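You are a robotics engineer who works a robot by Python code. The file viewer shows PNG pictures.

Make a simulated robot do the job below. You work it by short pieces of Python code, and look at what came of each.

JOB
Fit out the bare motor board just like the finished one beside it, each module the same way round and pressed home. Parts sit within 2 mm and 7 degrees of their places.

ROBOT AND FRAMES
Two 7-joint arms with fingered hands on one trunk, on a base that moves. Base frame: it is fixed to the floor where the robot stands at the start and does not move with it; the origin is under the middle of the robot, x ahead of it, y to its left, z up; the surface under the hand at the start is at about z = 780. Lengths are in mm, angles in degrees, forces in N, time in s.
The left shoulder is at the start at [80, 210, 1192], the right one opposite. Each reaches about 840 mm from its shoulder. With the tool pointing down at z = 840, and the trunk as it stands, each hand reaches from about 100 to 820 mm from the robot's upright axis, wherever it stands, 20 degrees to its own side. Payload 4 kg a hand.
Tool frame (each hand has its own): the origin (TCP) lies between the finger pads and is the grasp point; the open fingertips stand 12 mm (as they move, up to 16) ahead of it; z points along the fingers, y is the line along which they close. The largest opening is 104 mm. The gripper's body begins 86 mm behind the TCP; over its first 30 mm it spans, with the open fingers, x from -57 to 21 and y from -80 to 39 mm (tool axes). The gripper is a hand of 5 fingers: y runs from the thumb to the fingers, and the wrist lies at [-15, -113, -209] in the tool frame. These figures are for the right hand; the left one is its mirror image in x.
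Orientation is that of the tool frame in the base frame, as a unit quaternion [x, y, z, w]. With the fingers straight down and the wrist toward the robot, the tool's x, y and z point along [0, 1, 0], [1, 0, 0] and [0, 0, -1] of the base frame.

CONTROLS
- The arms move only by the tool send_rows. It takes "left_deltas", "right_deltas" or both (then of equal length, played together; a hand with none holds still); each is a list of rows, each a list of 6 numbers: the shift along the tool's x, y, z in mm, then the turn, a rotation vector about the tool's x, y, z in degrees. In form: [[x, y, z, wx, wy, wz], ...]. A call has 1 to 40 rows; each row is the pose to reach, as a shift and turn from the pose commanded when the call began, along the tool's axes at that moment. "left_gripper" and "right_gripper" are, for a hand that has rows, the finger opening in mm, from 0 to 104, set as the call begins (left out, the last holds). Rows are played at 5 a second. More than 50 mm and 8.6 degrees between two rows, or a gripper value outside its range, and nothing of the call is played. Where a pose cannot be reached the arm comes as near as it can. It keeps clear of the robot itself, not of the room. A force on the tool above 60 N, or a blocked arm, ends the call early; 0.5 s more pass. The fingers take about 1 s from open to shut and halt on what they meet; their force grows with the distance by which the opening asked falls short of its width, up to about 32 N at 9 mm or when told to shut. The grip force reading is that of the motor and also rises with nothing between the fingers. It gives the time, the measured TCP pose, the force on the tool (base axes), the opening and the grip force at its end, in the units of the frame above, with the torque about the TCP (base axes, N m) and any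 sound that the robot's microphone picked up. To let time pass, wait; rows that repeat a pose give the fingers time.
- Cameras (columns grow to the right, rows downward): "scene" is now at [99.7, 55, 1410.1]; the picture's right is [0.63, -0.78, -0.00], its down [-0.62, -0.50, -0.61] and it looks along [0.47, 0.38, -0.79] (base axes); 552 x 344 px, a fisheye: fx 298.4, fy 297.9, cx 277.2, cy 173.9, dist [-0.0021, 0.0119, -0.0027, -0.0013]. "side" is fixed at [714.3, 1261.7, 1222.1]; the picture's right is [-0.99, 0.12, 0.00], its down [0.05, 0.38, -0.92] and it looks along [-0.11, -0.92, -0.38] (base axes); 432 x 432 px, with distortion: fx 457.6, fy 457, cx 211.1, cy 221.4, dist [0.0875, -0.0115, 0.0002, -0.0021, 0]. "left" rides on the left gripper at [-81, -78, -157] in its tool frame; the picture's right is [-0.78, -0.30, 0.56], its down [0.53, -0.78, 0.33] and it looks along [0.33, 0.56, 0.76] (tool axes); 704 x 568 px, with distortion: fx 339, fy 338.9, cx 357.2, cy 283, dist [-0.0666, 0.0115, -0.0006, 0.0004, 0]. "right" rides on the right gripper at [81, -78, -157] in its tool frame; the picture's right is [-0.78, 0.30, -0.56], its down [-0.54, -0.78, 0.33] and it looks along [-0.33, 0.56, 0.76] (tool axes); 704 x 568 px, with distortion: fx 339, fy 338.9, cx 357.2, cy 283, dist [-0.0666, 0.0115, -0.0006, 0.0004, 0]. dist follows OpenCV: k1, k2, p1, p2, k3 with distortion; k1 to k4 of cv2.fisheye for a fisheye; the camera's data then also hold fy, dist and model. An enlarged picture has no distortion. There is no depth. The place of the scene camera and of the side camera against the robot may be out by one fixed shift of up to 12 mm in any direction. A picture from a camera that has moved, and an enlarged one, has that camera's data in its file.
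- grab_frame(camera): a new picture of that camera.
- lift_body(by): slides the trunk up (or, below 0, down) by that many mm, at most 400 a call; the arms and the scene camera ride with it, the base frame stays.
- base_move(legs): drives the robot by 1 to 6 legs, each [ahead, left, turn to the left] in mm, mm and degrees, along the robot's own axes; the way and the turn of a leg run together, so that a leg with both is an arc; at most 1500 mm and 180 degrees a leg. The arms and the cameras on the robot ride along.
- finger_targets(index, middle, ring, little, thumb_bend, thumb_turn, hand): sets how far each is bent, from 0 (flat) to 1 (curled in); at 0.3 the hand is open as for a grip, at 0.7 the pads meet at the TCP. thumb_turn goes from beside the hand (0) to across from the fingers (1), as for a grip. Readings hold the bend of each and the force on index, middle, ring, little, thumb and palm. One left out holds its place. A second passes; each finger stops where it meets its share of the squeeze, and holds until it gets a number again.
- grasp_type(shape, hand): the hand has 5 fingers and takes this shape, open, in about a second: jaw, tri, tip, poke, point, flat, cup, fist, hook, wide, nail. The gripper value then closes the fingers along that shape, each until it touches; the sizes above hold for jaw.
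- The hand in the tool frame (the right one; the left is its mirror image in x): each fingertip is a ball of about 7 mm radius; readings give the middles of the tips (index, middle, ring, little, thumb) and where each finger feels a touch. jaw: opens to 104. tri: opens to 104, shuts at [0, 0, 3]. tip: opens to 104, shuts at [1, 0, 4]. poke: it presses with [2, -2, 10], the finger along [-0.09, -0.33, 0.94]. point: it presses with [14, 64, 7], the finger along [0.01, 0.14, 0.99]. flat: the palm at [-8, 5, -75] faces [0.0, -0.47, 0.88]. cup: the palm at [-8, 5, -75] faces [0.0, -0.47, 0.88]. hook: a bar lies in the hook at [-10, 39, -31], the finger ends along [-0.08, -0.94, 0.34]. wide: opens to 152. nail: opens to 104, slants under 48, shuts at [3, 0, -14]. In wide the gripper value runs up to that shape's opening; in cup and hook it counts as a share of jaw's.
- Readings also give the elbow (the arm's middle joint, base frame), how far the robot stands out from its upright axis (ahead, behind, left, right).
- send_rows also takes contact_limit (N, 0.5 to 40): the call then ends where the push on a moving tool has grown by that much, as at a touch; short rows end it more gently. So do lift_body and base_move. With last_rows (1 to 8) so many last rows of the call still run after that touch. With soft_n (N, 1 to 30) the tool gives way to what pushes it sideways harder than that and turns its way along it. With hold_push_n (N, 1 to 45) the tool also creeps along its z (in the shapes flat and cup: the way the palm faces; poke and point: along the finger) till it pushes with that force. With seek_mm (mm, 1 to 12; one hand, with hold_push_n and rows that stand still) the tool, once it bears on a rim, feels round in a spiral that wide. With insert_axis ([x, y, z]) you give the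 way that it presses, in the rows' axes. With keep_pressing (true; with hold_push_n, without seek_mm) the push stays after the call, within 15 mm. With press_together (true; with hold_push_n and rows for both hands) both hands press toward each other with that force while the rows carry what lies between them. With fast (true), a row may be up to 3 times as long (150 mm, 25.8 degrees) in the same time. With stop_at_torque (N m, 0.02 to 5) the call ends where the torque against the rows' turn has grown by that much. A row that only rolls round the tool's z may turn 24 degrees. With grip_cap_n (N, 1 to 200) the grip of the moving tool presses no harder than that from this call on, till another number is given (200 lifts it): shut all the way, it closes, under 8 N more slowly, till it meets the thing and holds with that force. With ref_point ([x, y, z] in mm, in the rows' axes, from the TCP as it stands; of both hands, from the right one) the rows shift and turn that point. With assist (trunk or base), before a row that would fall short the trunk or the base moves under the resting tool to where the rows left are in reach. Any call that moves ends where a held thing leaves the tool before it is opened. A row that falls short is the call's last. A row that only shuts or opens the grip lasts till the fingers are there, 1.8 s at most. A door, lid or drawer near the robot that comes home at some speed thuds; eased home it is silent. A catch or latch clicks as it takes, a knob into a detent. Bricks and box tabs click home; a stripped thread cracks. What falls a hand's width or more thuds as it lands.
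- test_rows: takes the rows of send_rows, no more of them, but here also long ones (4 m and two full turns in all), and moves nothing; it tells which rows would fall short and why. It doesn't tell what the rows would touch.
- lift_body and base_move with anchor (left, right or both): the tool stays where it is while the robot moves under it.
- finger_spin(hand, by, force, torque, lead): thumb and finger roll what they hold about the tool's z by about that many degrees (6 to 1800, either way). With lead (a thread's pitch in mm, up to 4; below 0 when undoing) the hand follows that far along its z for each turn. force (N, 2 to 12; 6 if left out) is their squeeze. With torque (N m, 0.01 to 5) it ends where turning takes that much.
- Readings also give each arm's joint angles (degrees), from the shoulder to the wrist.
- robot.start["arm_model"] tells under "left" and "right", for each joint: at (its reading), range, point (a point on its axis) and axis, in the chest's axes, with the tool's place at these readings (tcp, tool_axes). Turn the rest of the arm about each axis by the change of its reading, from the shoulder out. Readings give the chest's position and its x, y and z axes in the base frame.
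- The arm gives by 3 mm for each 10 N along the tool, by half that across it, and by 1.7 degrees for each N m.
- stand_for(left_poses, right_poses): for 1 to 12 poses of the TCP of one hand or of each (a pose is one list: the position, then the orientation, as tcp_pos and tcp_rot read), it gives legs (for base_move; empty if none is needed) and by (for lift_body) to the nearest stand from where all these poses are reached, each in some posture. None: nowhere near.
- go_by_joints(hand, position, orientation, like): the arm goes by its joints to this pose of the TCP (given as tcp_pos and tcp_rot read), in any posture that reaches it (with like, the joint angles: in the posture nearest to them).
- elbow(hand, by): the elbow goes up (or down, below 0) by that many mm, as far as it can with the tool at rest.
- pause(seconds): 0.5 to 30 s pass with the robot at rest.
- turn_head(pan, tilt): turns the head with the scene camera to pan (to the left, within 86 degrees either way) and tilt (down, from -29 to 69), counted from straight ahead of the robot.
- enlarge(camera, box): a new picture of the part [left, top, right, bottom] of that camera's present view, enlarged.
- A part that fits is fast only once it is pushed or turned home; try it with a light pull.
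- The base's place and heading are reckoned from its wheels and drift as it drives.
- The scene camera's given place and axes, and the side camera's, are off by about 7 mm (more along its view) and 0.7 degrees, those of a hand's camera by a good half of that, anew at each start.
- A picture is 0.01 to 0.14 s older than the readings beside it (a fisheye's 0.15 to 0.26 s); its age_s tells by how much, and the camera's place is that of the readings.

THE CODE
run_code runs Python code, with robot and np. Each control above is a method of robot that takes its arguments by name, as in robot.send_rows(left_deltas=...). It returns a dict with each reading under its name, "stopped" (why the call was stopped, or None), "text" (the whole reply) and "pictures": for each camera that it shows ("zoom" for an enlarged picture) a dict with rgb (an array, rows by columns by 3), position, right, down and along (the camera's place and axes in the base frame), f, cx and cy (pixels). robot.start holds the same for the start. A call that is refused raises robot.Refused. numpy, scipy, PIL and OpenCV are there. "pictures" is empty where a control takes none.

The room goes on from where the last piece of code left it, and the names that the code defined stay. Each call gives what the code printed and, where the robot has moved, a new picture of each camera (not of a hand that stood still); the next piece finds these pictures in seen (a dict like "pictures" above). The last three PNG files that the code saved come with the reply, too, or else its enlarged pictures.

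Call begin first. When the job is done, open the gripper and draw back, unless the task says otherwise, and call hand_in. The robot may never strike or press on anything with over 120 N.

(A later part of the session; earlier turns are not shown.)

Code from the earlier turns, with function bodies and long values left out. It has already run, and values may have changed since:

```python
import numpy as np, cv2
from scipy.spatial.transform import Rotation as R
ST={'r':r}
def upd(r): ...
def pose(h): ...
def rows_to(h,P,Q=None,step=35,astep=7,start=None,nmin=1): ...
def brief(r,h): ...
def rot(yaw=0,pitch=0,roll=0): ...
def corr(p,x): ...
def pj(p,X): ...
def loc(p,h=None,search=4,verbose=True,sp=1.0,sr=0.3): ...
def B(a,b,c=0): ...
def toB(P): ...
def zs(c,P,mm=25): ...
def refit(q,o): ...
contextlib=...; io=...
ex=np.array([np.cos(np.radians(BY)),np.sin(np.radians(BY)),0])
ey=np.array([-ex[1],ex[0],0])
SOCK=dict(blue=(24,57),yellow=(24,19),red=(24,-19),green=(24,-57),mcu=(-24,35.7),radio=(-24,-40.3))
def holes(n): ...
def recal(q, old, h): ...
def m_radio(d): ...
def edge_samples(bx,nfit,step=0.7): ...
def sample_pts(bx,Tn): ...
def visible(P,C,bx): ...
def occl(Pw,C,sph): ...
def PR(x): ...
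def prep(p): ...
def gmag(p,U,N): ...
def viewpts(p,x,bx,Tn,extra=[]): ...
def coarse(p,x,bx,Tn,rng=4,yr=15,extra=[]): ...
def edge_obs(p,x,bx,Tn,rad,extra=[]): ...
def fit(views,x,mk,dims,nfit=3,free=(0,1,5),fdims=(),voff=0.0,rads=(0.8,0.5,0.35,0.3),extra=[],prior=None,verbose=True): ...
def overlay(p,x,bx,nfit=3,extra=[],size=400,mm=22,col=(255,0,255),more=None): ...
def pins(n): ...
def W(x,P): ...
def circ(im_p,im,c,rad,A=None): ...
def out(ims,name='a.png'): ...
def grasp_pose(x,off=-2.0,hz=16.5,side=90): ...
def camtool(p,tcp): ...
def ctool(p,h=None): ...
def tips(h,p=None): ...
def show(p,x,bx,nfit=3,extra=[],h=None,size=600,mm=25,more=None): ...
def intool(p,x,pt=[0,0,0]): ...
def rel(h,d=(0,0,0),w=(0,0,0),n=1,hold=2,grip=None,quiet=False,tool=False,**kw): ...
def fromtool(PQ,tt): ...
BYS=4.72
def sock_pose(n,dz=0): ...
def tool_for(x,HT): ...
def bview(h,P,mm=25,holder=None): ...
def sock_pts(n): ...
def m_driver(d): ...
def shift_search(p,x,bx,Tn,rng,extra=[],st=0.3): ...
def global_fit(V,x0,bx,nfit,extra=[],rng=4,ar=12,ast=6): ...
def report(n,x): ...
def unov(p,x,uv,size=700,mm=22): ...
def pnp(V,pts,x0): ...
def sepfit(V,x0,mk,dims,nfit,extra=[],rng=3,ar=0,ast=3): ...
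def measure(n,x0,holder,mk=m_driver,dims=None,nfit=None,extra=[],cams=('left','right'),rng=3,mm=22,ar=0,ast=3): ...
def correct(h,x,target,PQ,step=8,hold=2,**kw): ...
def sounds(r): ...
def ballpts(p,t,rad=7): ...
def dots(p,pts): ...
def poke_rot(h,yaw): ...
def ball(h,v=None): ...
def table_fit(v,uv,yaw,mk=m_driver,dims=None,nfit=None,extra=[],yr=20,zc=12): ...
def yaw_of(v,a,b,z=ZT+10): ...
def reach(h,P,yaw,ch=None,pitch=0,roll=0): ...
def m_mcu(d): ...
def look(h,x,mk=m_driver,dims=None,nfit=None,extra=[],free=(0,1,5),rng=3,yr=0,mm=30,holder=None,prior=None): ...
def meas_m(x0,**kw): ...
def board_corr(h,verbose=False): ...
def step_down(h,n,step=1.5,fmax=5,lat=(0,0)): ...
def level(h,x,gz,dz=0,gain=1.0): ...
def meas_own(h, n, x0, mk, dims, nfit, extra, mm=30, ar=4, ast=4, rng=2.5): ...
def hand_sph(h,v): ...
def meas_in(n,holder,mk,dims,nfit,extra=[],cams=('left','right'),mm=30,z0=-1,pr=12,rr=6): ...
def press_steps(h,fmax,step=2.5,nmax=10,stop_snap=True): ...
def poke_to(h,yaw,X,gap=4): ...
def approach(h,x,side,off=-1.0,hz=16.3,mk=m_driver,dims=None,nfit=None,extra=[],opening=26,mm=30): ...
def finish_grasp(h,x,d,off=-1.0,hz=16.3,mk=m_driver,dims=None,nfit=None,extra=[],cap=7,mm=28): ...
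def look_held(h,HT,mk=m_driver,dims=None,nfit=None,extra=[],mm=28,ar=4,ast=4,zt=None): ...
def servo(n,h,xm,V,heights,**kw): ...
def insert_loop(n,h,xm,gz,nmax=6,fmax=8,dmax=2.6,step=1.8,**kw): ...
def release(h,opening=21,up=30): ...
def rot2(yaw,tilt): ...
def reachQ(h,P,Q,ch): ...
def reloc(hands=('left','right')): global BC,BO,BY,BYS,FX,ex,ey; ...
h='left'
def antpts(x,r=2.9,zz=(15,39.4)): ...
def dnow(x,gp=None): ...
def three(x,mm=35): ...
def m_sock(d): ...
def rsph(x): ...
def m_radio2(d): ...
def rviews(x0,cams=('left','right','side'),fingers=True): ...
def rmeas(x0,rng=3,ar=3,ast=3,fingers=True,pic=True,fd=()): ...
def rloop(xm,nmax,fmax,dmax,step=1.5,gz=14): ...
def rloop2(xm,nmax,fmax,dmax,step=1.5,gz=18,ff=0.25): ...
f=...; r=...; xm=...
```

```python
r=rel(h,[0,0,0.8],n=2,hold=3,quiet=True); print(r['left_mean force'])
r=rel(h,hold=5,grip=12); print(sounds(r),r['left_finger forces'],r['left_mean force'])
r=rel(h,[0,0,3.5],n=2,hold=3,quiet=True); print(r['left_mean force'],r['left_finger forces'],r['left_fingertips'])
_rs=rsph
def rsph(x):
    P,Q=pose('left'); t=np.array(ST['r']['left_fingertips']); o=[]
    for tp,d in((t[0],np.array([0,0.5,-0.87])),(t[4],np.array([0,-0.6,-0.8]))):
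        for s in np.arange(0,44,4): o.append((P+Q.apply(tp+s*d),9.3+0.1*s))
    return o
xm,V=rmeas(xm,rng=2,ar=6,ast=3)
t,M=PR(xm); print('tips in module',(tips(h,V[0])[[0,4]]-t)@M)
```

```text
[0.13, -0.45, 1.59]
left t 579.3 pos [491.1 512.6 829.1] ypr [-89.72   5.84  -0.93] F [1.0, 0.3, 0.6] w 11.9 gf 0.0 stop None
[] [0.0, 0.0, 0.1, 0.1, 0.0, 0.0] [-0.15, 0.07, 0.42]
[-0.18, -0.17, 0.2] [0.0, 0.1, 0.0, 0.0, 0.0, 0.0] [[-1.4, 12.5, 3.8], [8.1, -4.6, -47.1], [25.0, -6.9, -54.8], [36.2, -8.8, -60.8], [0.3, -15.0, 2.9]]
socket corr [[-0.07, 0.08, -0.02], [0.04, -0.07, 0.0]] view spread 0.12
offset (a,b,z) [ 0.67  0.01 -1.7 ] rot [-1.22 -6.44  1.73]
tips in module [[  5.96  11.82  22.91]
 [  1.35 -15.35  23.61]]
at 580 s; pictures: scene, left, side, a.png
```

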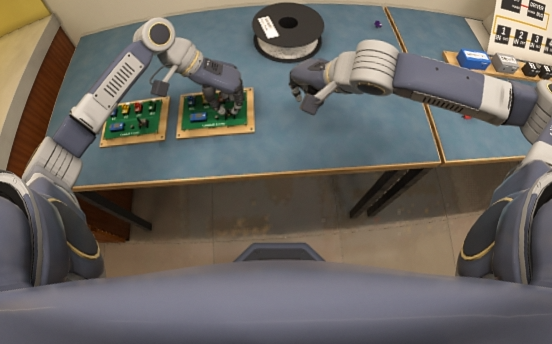

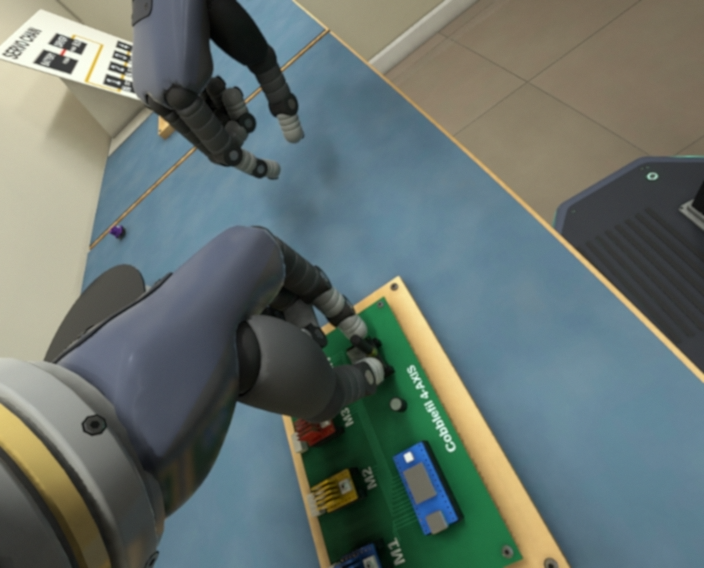

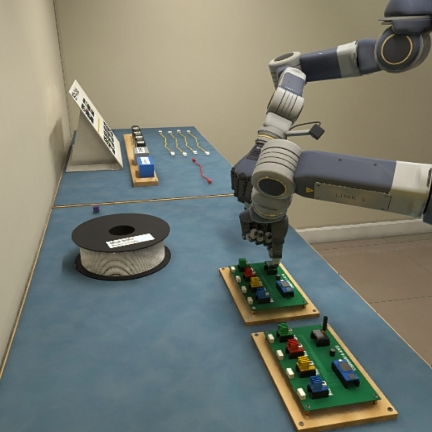

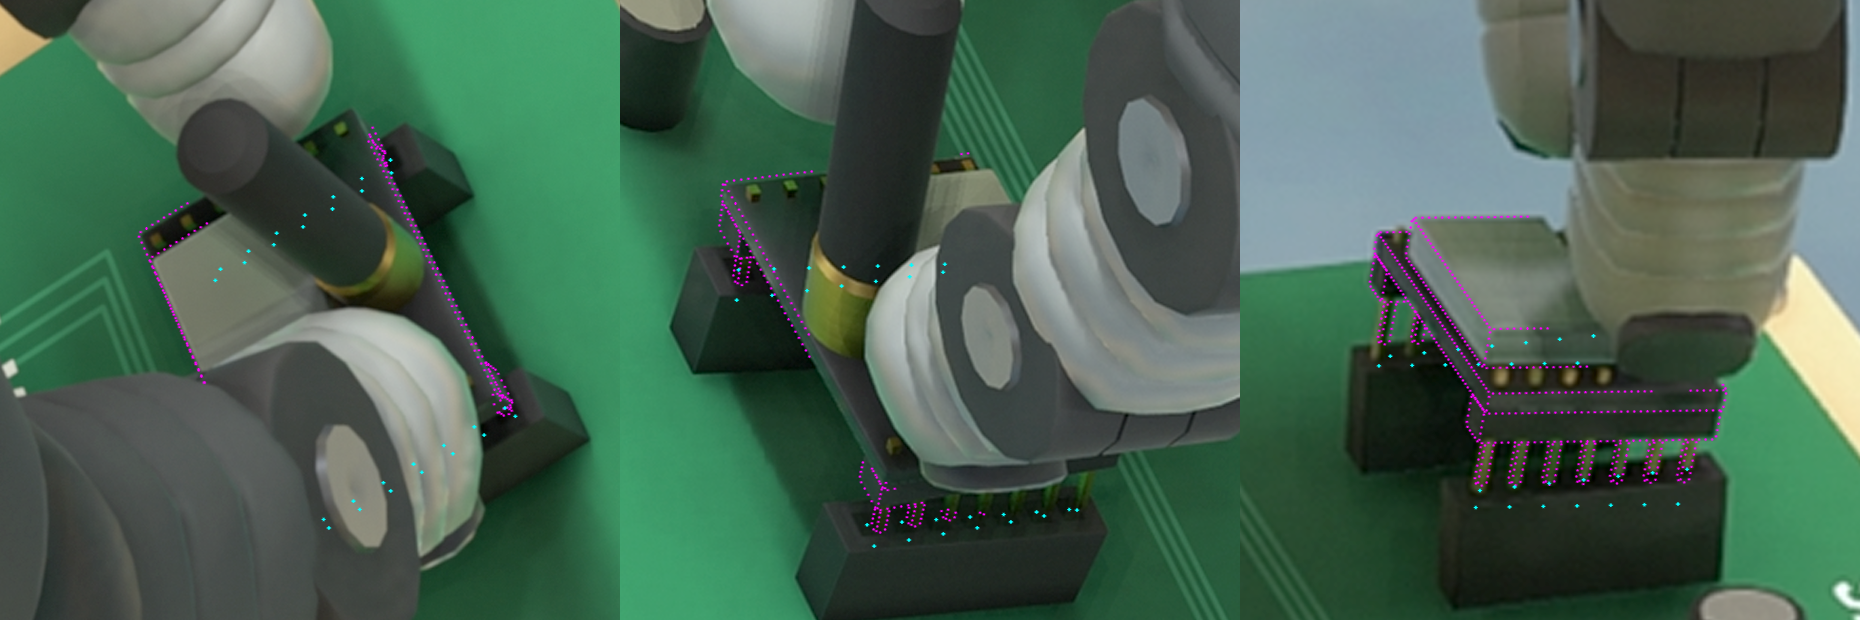

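```python
r=rel(h,[0,0,30],n=6,hold=3,quiet=True); print(r['left_mean force'],sounds(r))
xm,V=rmeas(xm,rng=1.5,ar=3,ast=3)
ims=[]
for v in V:
    c=pj(v,W(xm,[0,0,5]))[0]; sc=v['f']/((xm[:3]-v['position'])@v['along']); k=620/(2*17*sc)
    A=np.array([[k,0,310-k*c[0]],[0,k,310-k*c[1]]]); im=cv2.warpAffine(v['rgb'],A,(620,620),flags=cv2.INTER_CUBIC); ims.append((255*(im/255)**0.55).astype('u1'))
out(ims,'b.png')
```

```text
[0.21, 0.36, -0.08] []
socket corr [[-0.03, 0.07, -0.05], [0.03, -0.08, 0.01]] view spread 0.22
offset (a,b,z) [ 0.78  0.02 -1.81] rot [-1.15 -7.03  1.68]
at 582 s; pictures: scene, left, side, a.png, b.png
```

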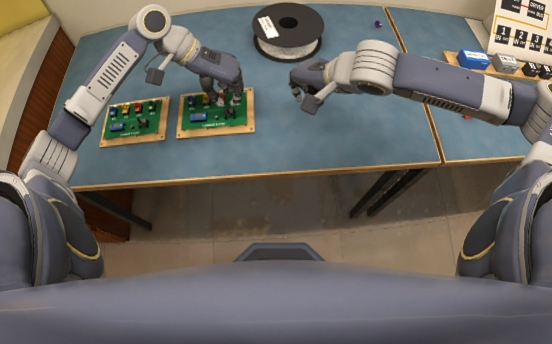

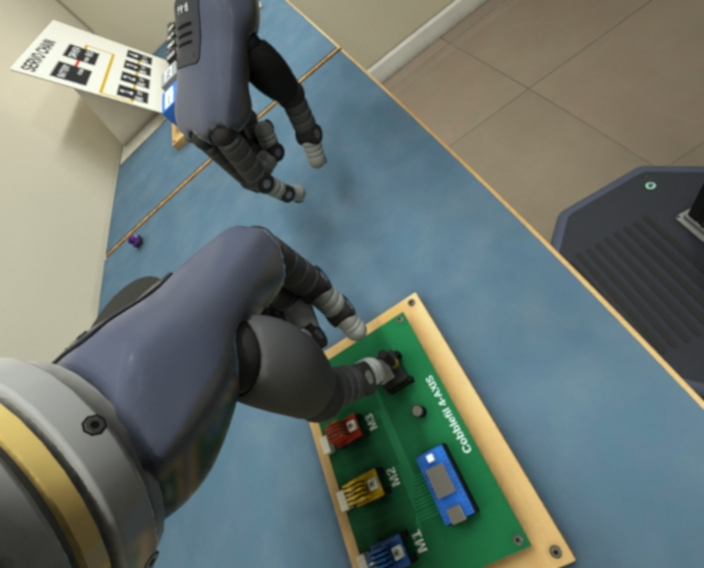

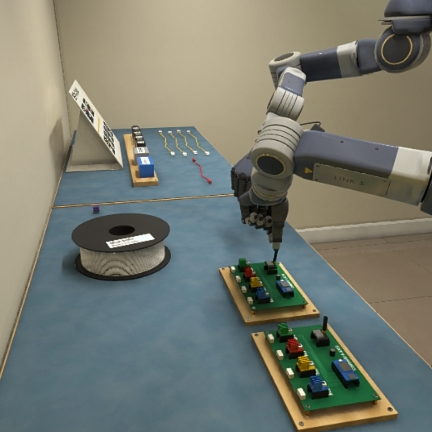

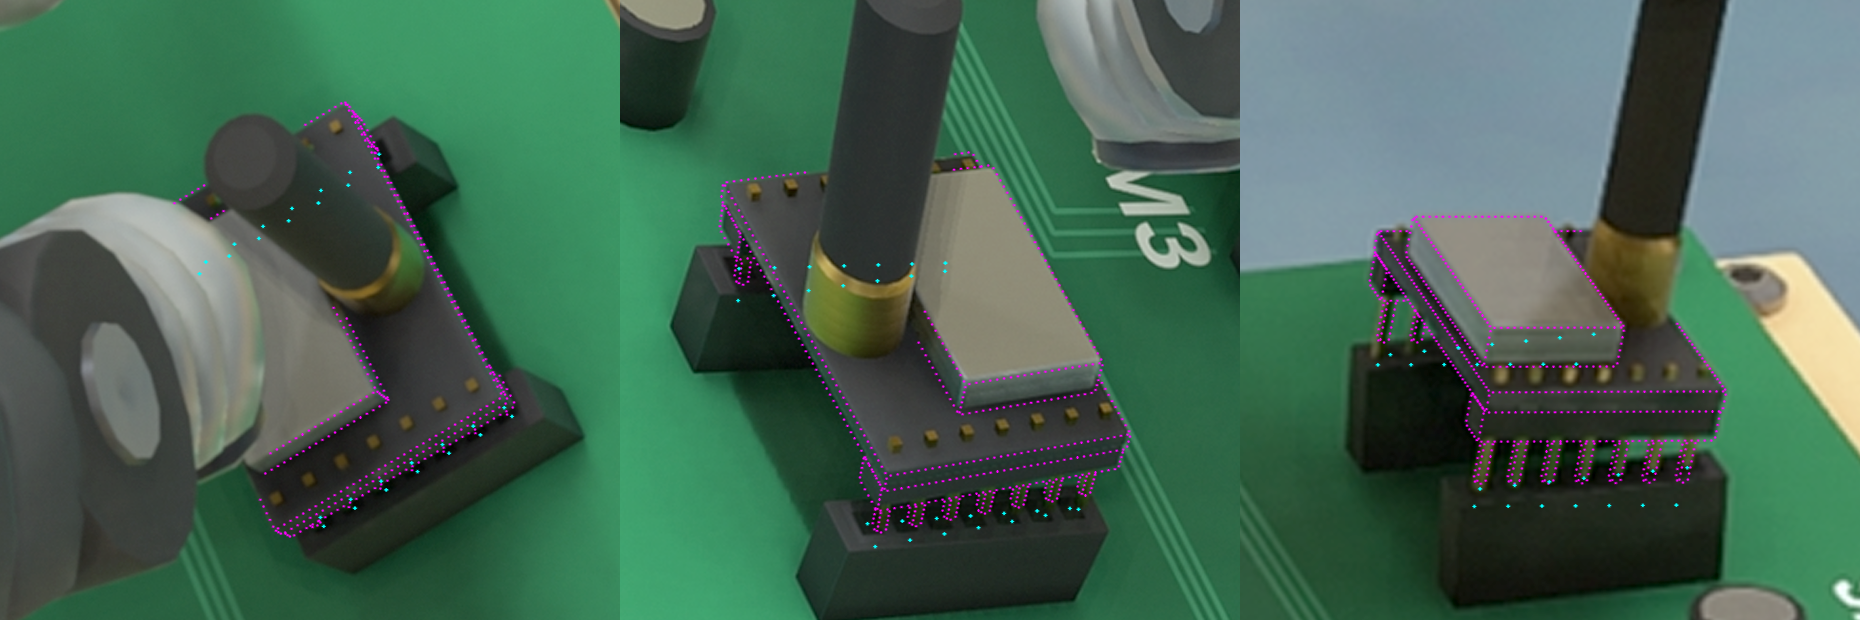

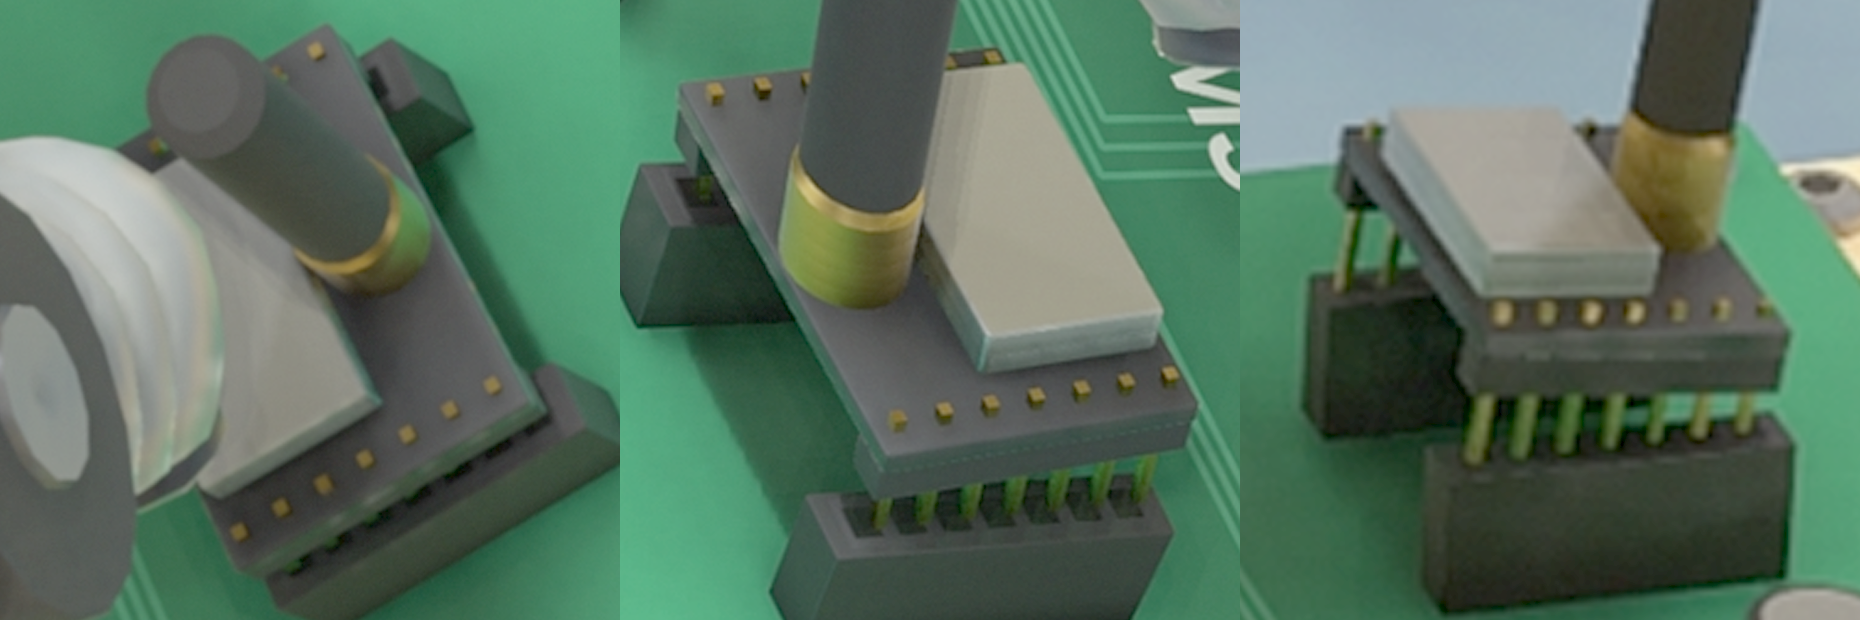

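```python
sp=sock_pose('radio')
Qp=R.from_rotvec(1.5*ex,degrees=True)*rot(BYS-90)
tg=B(SOCK['radio'][0]+2.3,SOCK['radio'][1],-1.5+13.1+7+5.0)
CEN=np.array([-0.6,-0.3,3.6])
P0,Q0=ctool(V[0]); 
rows=rows_to(h,tg+[0,0,14]-Qp.apply(CEN),Qp,8,3,start=(P0,Q0)); rows+=[rows[-1]]*3
r=upd(robot.send_rows(left_deltas=rows,left_gripper=7)); brief(r,h)
def ballerr(tg):
    with contextlib.redirect_stdout(io.StringIO()): v=bview('left',tg,25)
    P,Q=ctool(v); e=tg-(P+Q.apply(CEN)); print('err (a,b,z)',np.round([e@ex,e@ey,e[2]],2)); return e
e=ballerr(tg); r=rel(h,e+[0,0,3],n=4,hold=3,quiet=True,contact_limit=2); print(r['left_finger forces'],r['stopped'])
e=ballerr(tg); r=rel(h,e,n=2,hold=3,quiet=True,contact_limit=2); print(r['left_finger forces'],r['stopped'],r['left_width'],r['left_fingertips'])
e=ballerr(tg)
xm,V=rmeas(xm,rng=1.5,ar=3,ast=3)
```

```text
left t 584.0 pos [495.6 513.5 848.5] ypr [-85.65   0.29   1.71] F [-0.2, 0.0, 0.2] w 7.4 gf 0.0 stop None
err (a,b,z) [  2.57  -1.5  -13.32]
[0.0, 0.0, 0.1, 0.0, 0.1, 0.0] None
err (a,b,z) [ 0.6   1.17 -2.5 ]
[0.0, 0.0, 0.0, 0.1, 0.0, 0.0] None 7.4 [[-1.3, 9.7, 3.8], [8.1, -4.6, -47.1], [24.6, -6.9, -55.9], [36.9, -8.8, -61.8], [-0.4, -11.3, 3.3]]
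err (a,b,z) [-0.96  0.17  0.56]
socket corr [[-0.05, 0.01, -0.18], [0.06, -0.03, -0.05]] view spread 0.07
offset (a,b,z) [ 0.81  0.08 -1.66] rot [-1.14 -7.1   1.71]
at 587 s; pictures: scene, left, side, a.png
```

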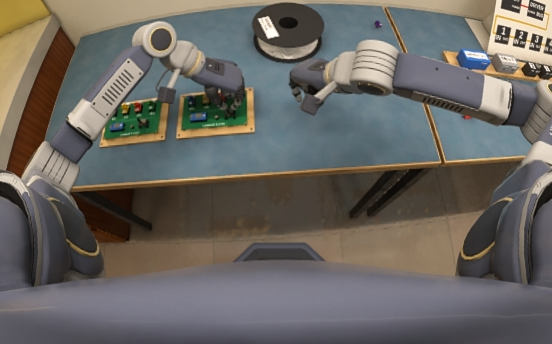

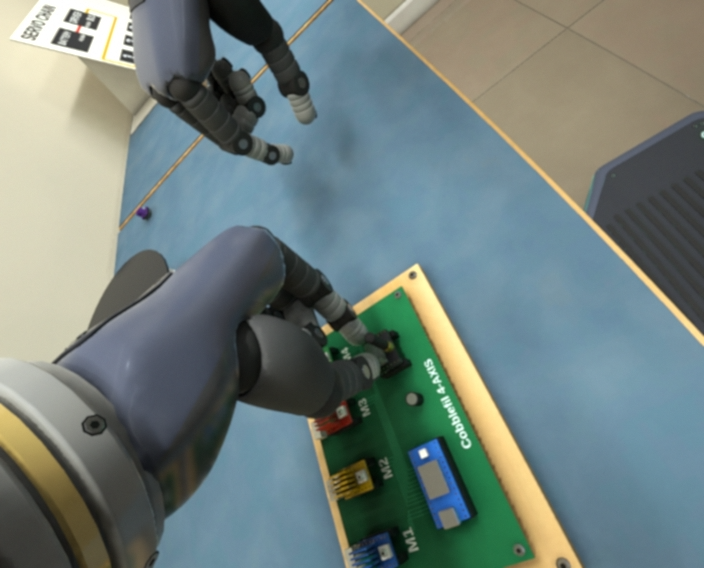

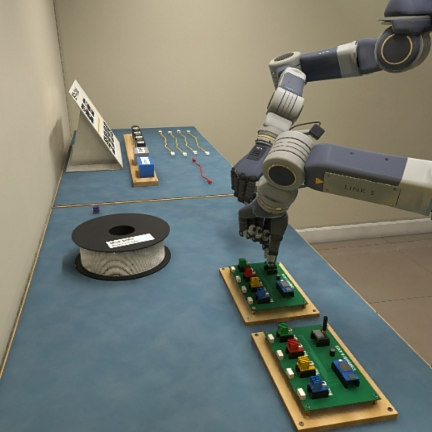

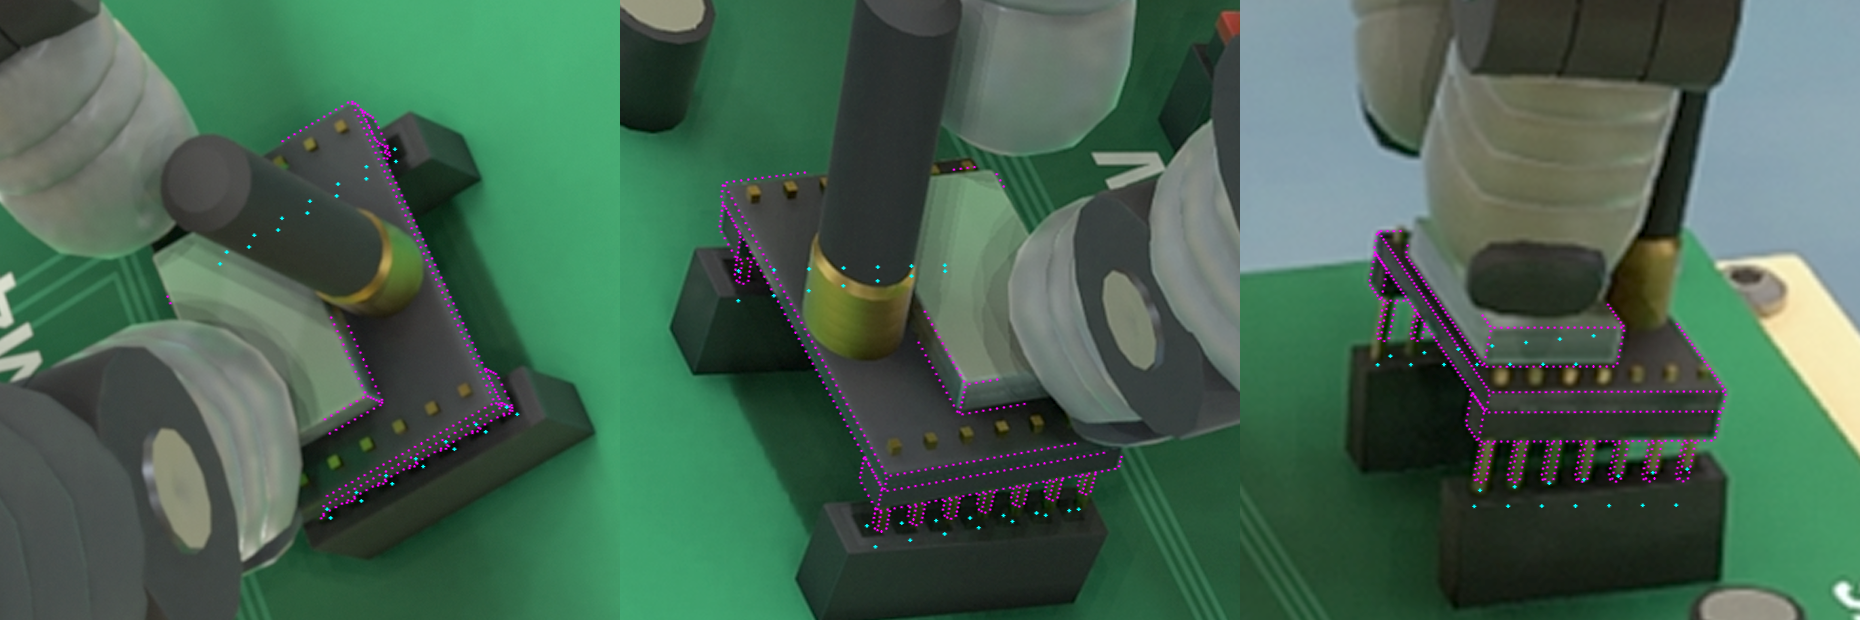

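```python
r=rel(h,-2.0*ex,[0,0,8],n=3,hold=2,quiet=True)
def pstep(d,n=2):
    global xm,V,r,f
    r=rel(h,d,n=n,hold=3,quiet=True); f=np.array(r['left_mean force']); sn=sounds(r)
    print('F',f,'fi/th',r['left_finger forces'][0],r['left_finger forces'][4],(r.get('left_touch') or [None]*5)[::4],'w',r['left_width'],sn,r['stopped'])
    if f[2]>0.6 or sn:
        x0=sock_pose('radio',-5.8) if sn else xm
        with contextlib.redirect_stdout(io.StringIO()): xm,V=rmeas(x0,rng=2,ar=3,ast=3)
        report('radio',xm)
    return sn
for i in range(7):
    sn=pstep([0,0,-1.4])
    if f[2]>3.2 or sn: break
```

```text
F [ 0.   -0.12 -0.15] fi/th 0.0 0.0 [None, None] w 7.4 [] None
F [-0.3   0.04  0.06] fi/th 0.0 0.0 [None, None] w 7.4 [] None
F [-0.2  -0.05 -0.19] fi/th 0.1 0.1 [None, None] w 7.4 [] None
F [0.21 0.1  0.52] fi/th 0.6 0.1 [[-0.1, 7.1, 9.3], None] w 5.6 [] None
F [-0.57 -0.8   1.66] fi/th 1.1 0.9 [[0.1, 7.6, 7.8], [0.4, -9.3, 8.6]] w 8.9 [] None
offset (a,b,z) [ 0.73  0.01 -1.73] rot [-1.87 -5.03  1.58]
F [-0.52 -0.52  3.19] fi/th 2.2 1.0 [[-0.5, 8.2, 8.9], [-0.5, -9.6, 9.4]] w 8.7 [] None
offset (a,b,z) [ 0.73  0.03 -1.68] rot [-1.92 -4.78  1.76]
F [ 0.35 -2.38  5.36] fi/th 5.9 3.9 [[1.2, 9.2, 9.8], [-0.5, -8.0, 6.9]] w 7.4 [] None
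offset (a,b,z) [ 0.68  0.05 -1.75] rot [-2.28 -4.75  1.86]
at 596 s; pictures: scene, left, side, a.png
```

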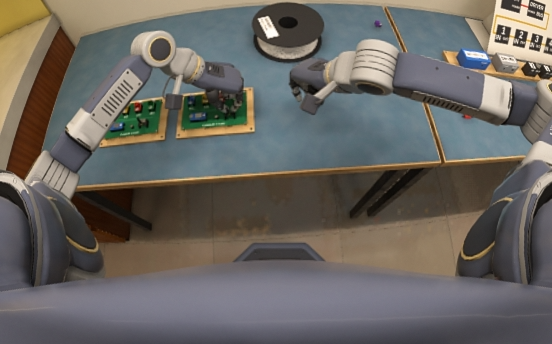

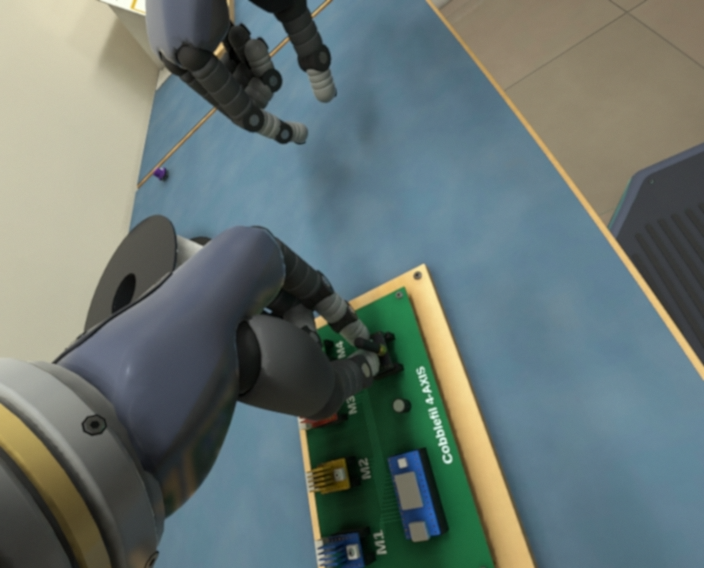

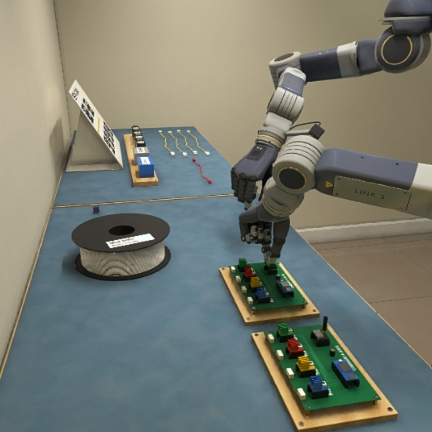

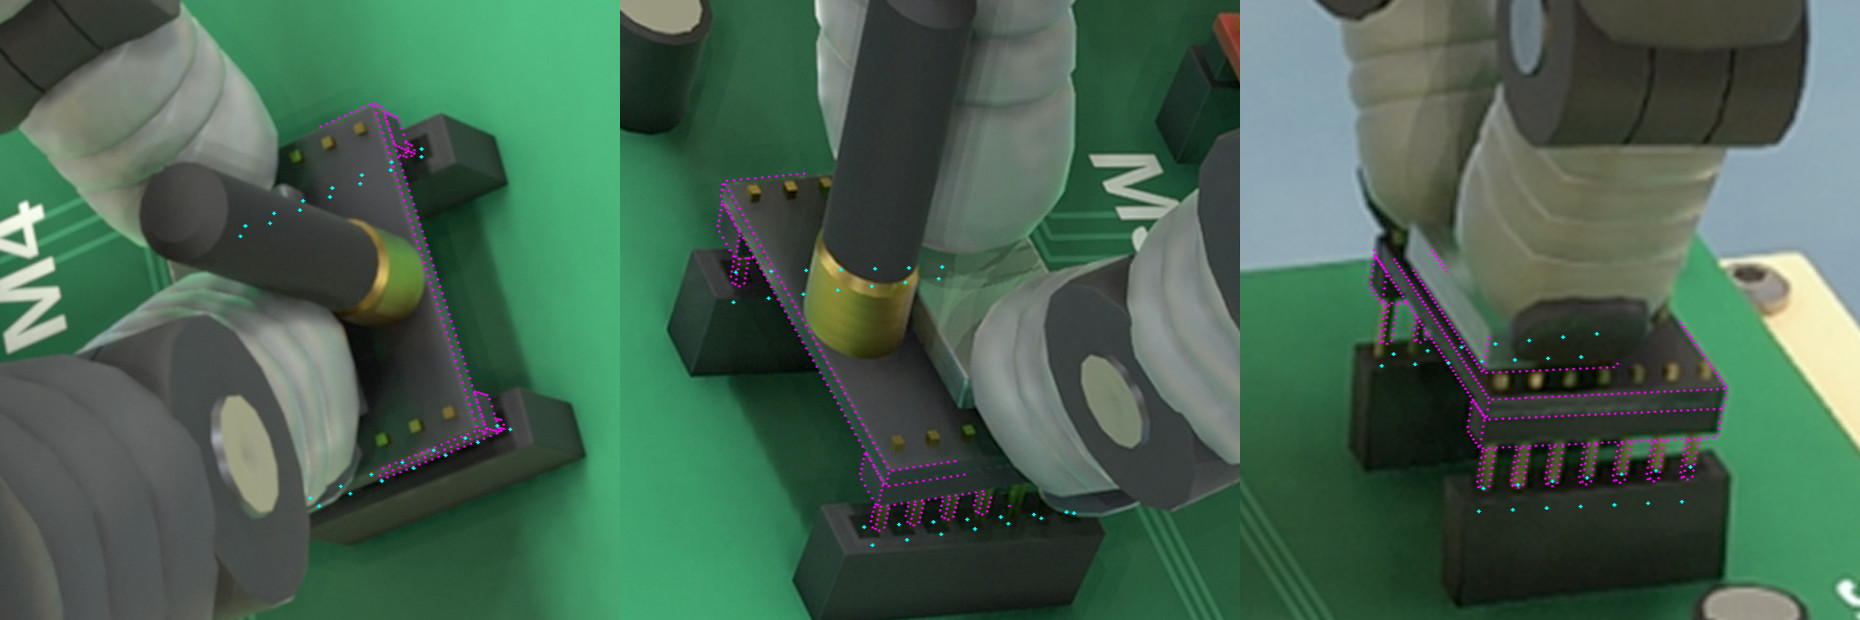

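```python
r=rel(h,-1.6*ey+[0,0,-0.6],[0,0,-4],n=3,hold=1,quiet=True)
sn=pstep([0,0,-0.3])
for i in range(4):
    if f[2]>8.5 or sn: break
    lat=np.r_[(f[0]-0.6)*0.25,(f[1]-0.5)*0.35,0]
    sn=pstep(lat+[0,0,-1.3])
```

```text
F [-0.31  0.19  6.  ] fi/th 4.8 9.5 [[2.5, 7.7, 10.0], [0.8, -9.3, 8.9]] w 6.9 [] None
offset (a,b,z) [ 0.59  0.02 -1.92] rot [-2.92 -4.34  1.7 ]
F [-0.54  0.07  8.3 ] fi/th 6.0 10.3 [[2.2, 8.6, 9.9], [0.6, -10.0, 9.1]] w 6.5 [] None
offset (a,b,z) [ 0.56 -0.04 -2.01] rot [-3.6  -4.19  1.47]
F [-0.62  0.74  9.6 ] fi/th 7.2 10.0 [[2.2, 7.7, 8.9], [1.3, -10.4, 7.6]] w 9.2 [] None
offset (a,b,z) [ 0.27 -0.17 -2.74] rot [-3.93 -3.06  0.14]
at 602 s; pictures: scene, left, side, a.png
```

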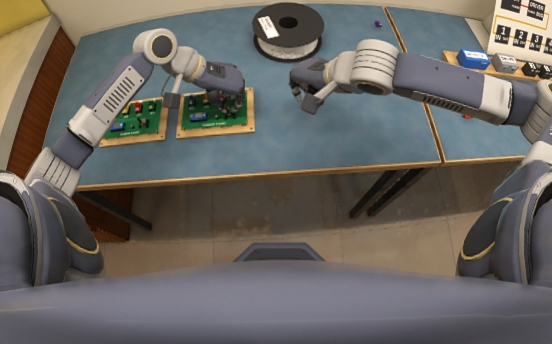

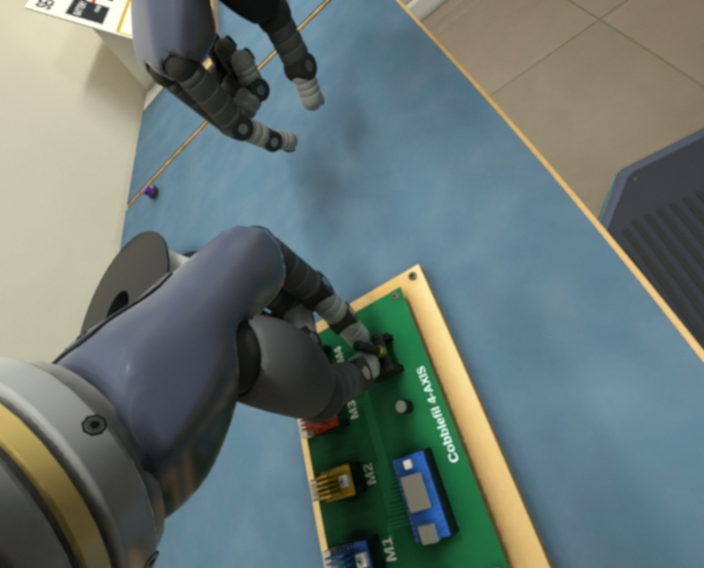

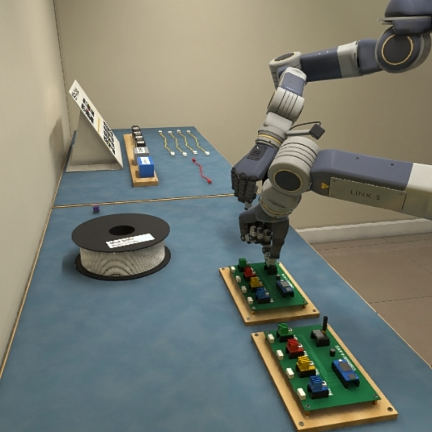

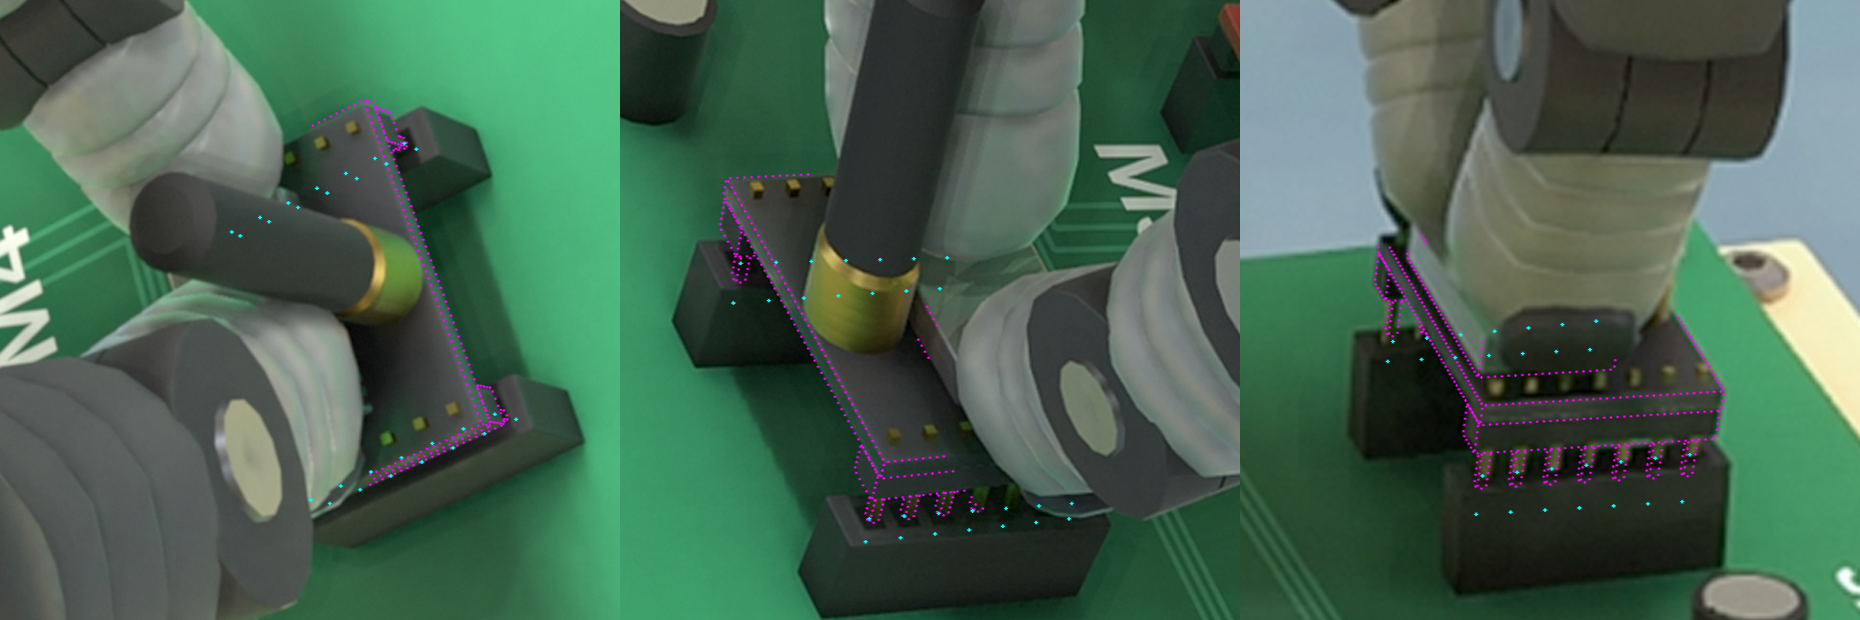

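```python
r=rel(h,-0.8*ey+[0,0,-0.5],3*ex,n=3,hold=1,quiet=True); print(sounds(r))
sn=sounds(r) or pstep([0,0,-0.5])
for i in range(6):
    d,w=report('radio',xm)
    if f[2]>16 or sn or d[2]<-5.6 or np.abs(w).max()>7: break
    lat=np.r_[(f[0]-0.0)*0.2,(f[1]-1.0)*0.3,0]
    sn=pstep(lat+[0,0,-1.4])
```

```text
[]
F [ 0.39 -0.71  7.95] fi/th 2.0 7.3 [[1.7, 9.8, 9.2], [-1.4, -9.0, 8.1]] w 7.6 ['heard: snap'] None
offset (a,b,z) [ 0.32  0.   -4.74] rot [-0.16 -1.09  0.22]
offset (a,b,z) [ 0.32  0.   -4.74] rot [-0.16 -1.09  0.22]
at 605 s; pictures: scene, left, side, a.png
```

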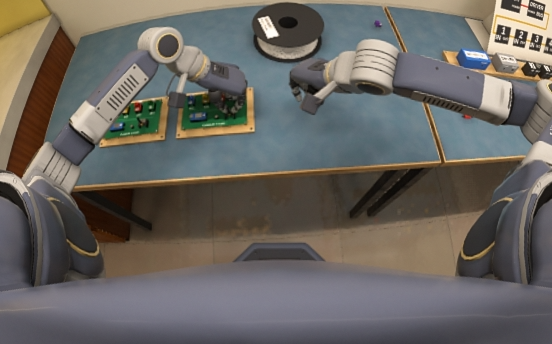

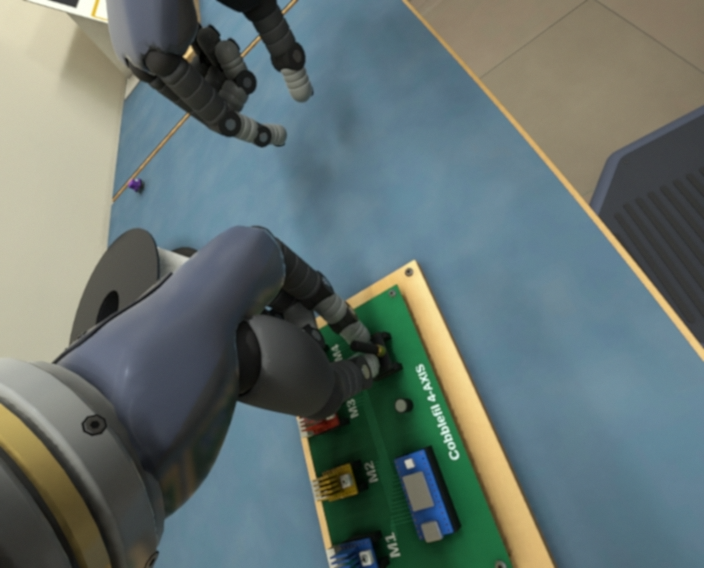

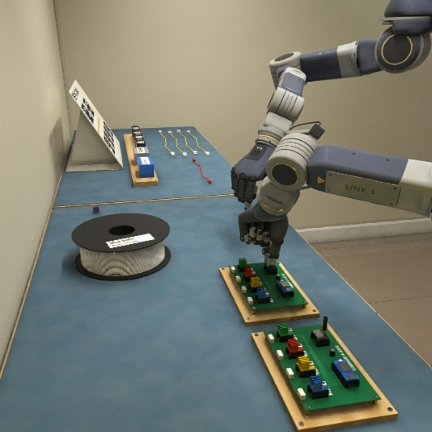

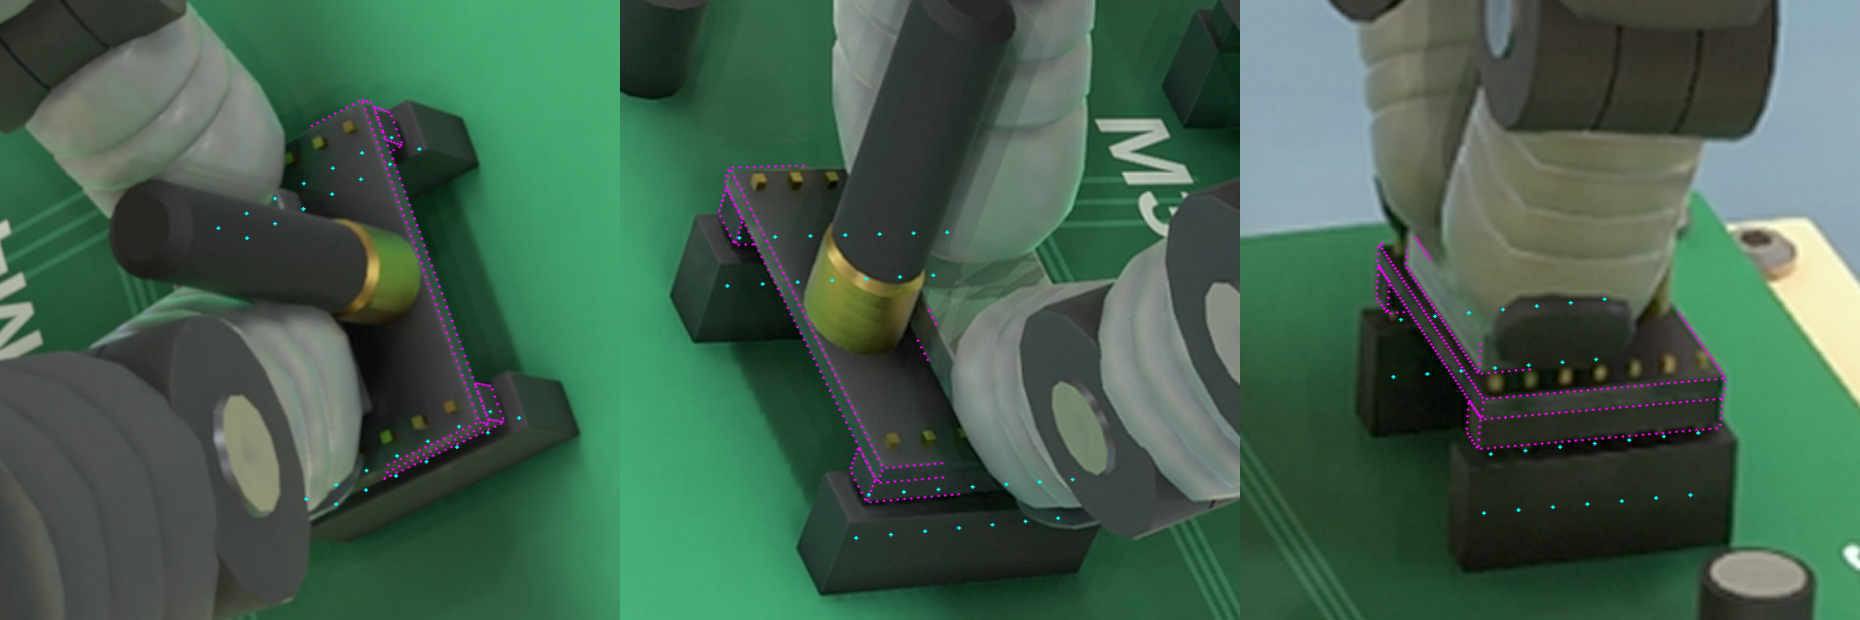

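```python
for i in range(6):
    lat=np.r_[(f[0]-0.0)*0.2,(f[1]-0.5)*0.3,0]
    sn=pstep(lat+[0,0,-1.4])
    d=toB(xm[:3])-toB(sp[:3])
    if f[2]>15 or (d[2]<-5.85 and f[2]>13): break
```

```text
F [-0.44 -0.05  9.15] fi/th 3.4 6.8 [[0.1, 7.9, 10.2], [-0.7, -9.2, 8.1]] w 6.6 [] None
offset (a,b,z) [ 0.29  0.04 -5.85] rot [ 0.02 -0.38  0.37]
F [-0.55  0.62 10.54] fi/th 1.5 10.0 [[-0.9, 7.9, 9.9], [-1.0, -8.4, 8.2]] w 5.7 [] None
offset (a,b,z) [ 0.3  -0.04 -5.93] rot [-0.45 -0.55  0.28]
F [-0.78  0.88 14.61] fi/th 1.9 13.5 [[-1.3, 8.4, 10.2], [0.0, -8.4, 7.9]] w 5.8 [] None
offset (a,b,z) [ 0.28 -0.12 -6.18] rot [-0.15 -0.58  0.28]
at 609 s; pictures: scene, side, a.png
```

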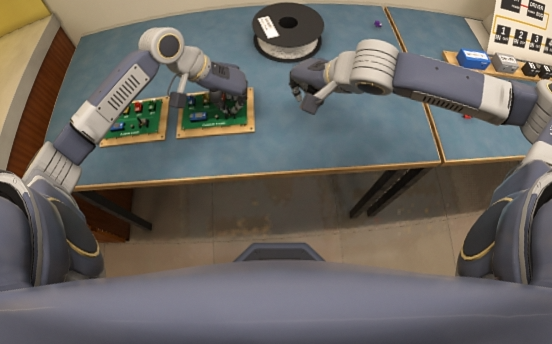

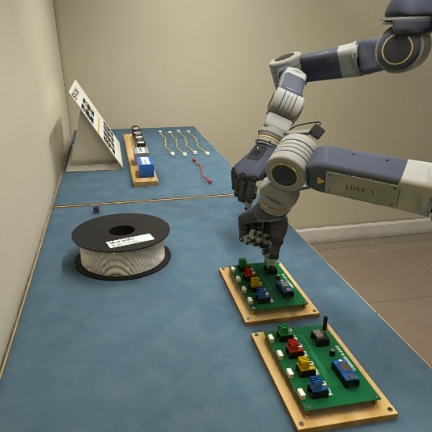

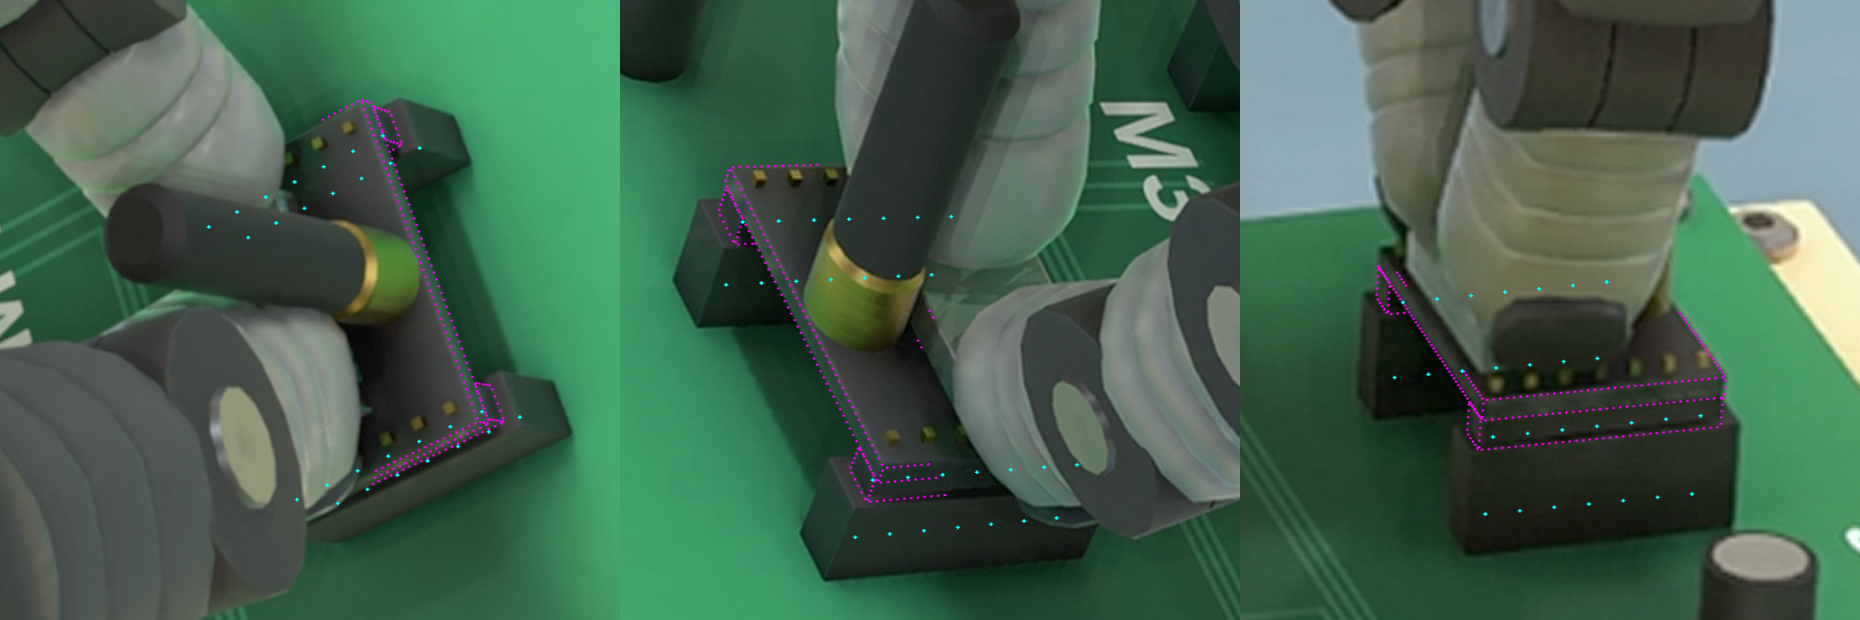

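```python
for i in range(4):
    r=rel(h,[0,0,2.5],n=2,hold=2,quiet=True); print(r['left_mean force'],sounds(r))
    if r['left_mean force'][2]<0.6: break
r=rel(h,[0,0,4],n=2,hold=3,grip=24,quiet=True)
r=rel(h,[0,0,50],n=6,hold=3); print(sounds(r))
xm,V=rmeas(sock_pose('radio',-6.1),rng=1.5,ar=3,ast=3)
```

```text
[0.37, 0.32, 6.86] []
[0.68, -0.67, 2.61] []
[0.6, -0.06, 0.21] []
left t 614.8 pos [497.4 509.2 881.1] ypr [-81.75   0.32   4.46] F [-0.3, 0.8, -0.1] w 24.0 gf 0.0 stop None
[]
socket corr [[-0.08, 0.14, -0.04], [0.13, 0.09, -0.1]] view spread 0.72
offset (a,b,z) [ 0.47 -0.14 -6.85] rot [-0.27 -0.83  0.16]
at 615 s; pictures: scene, left, side, a.png
```

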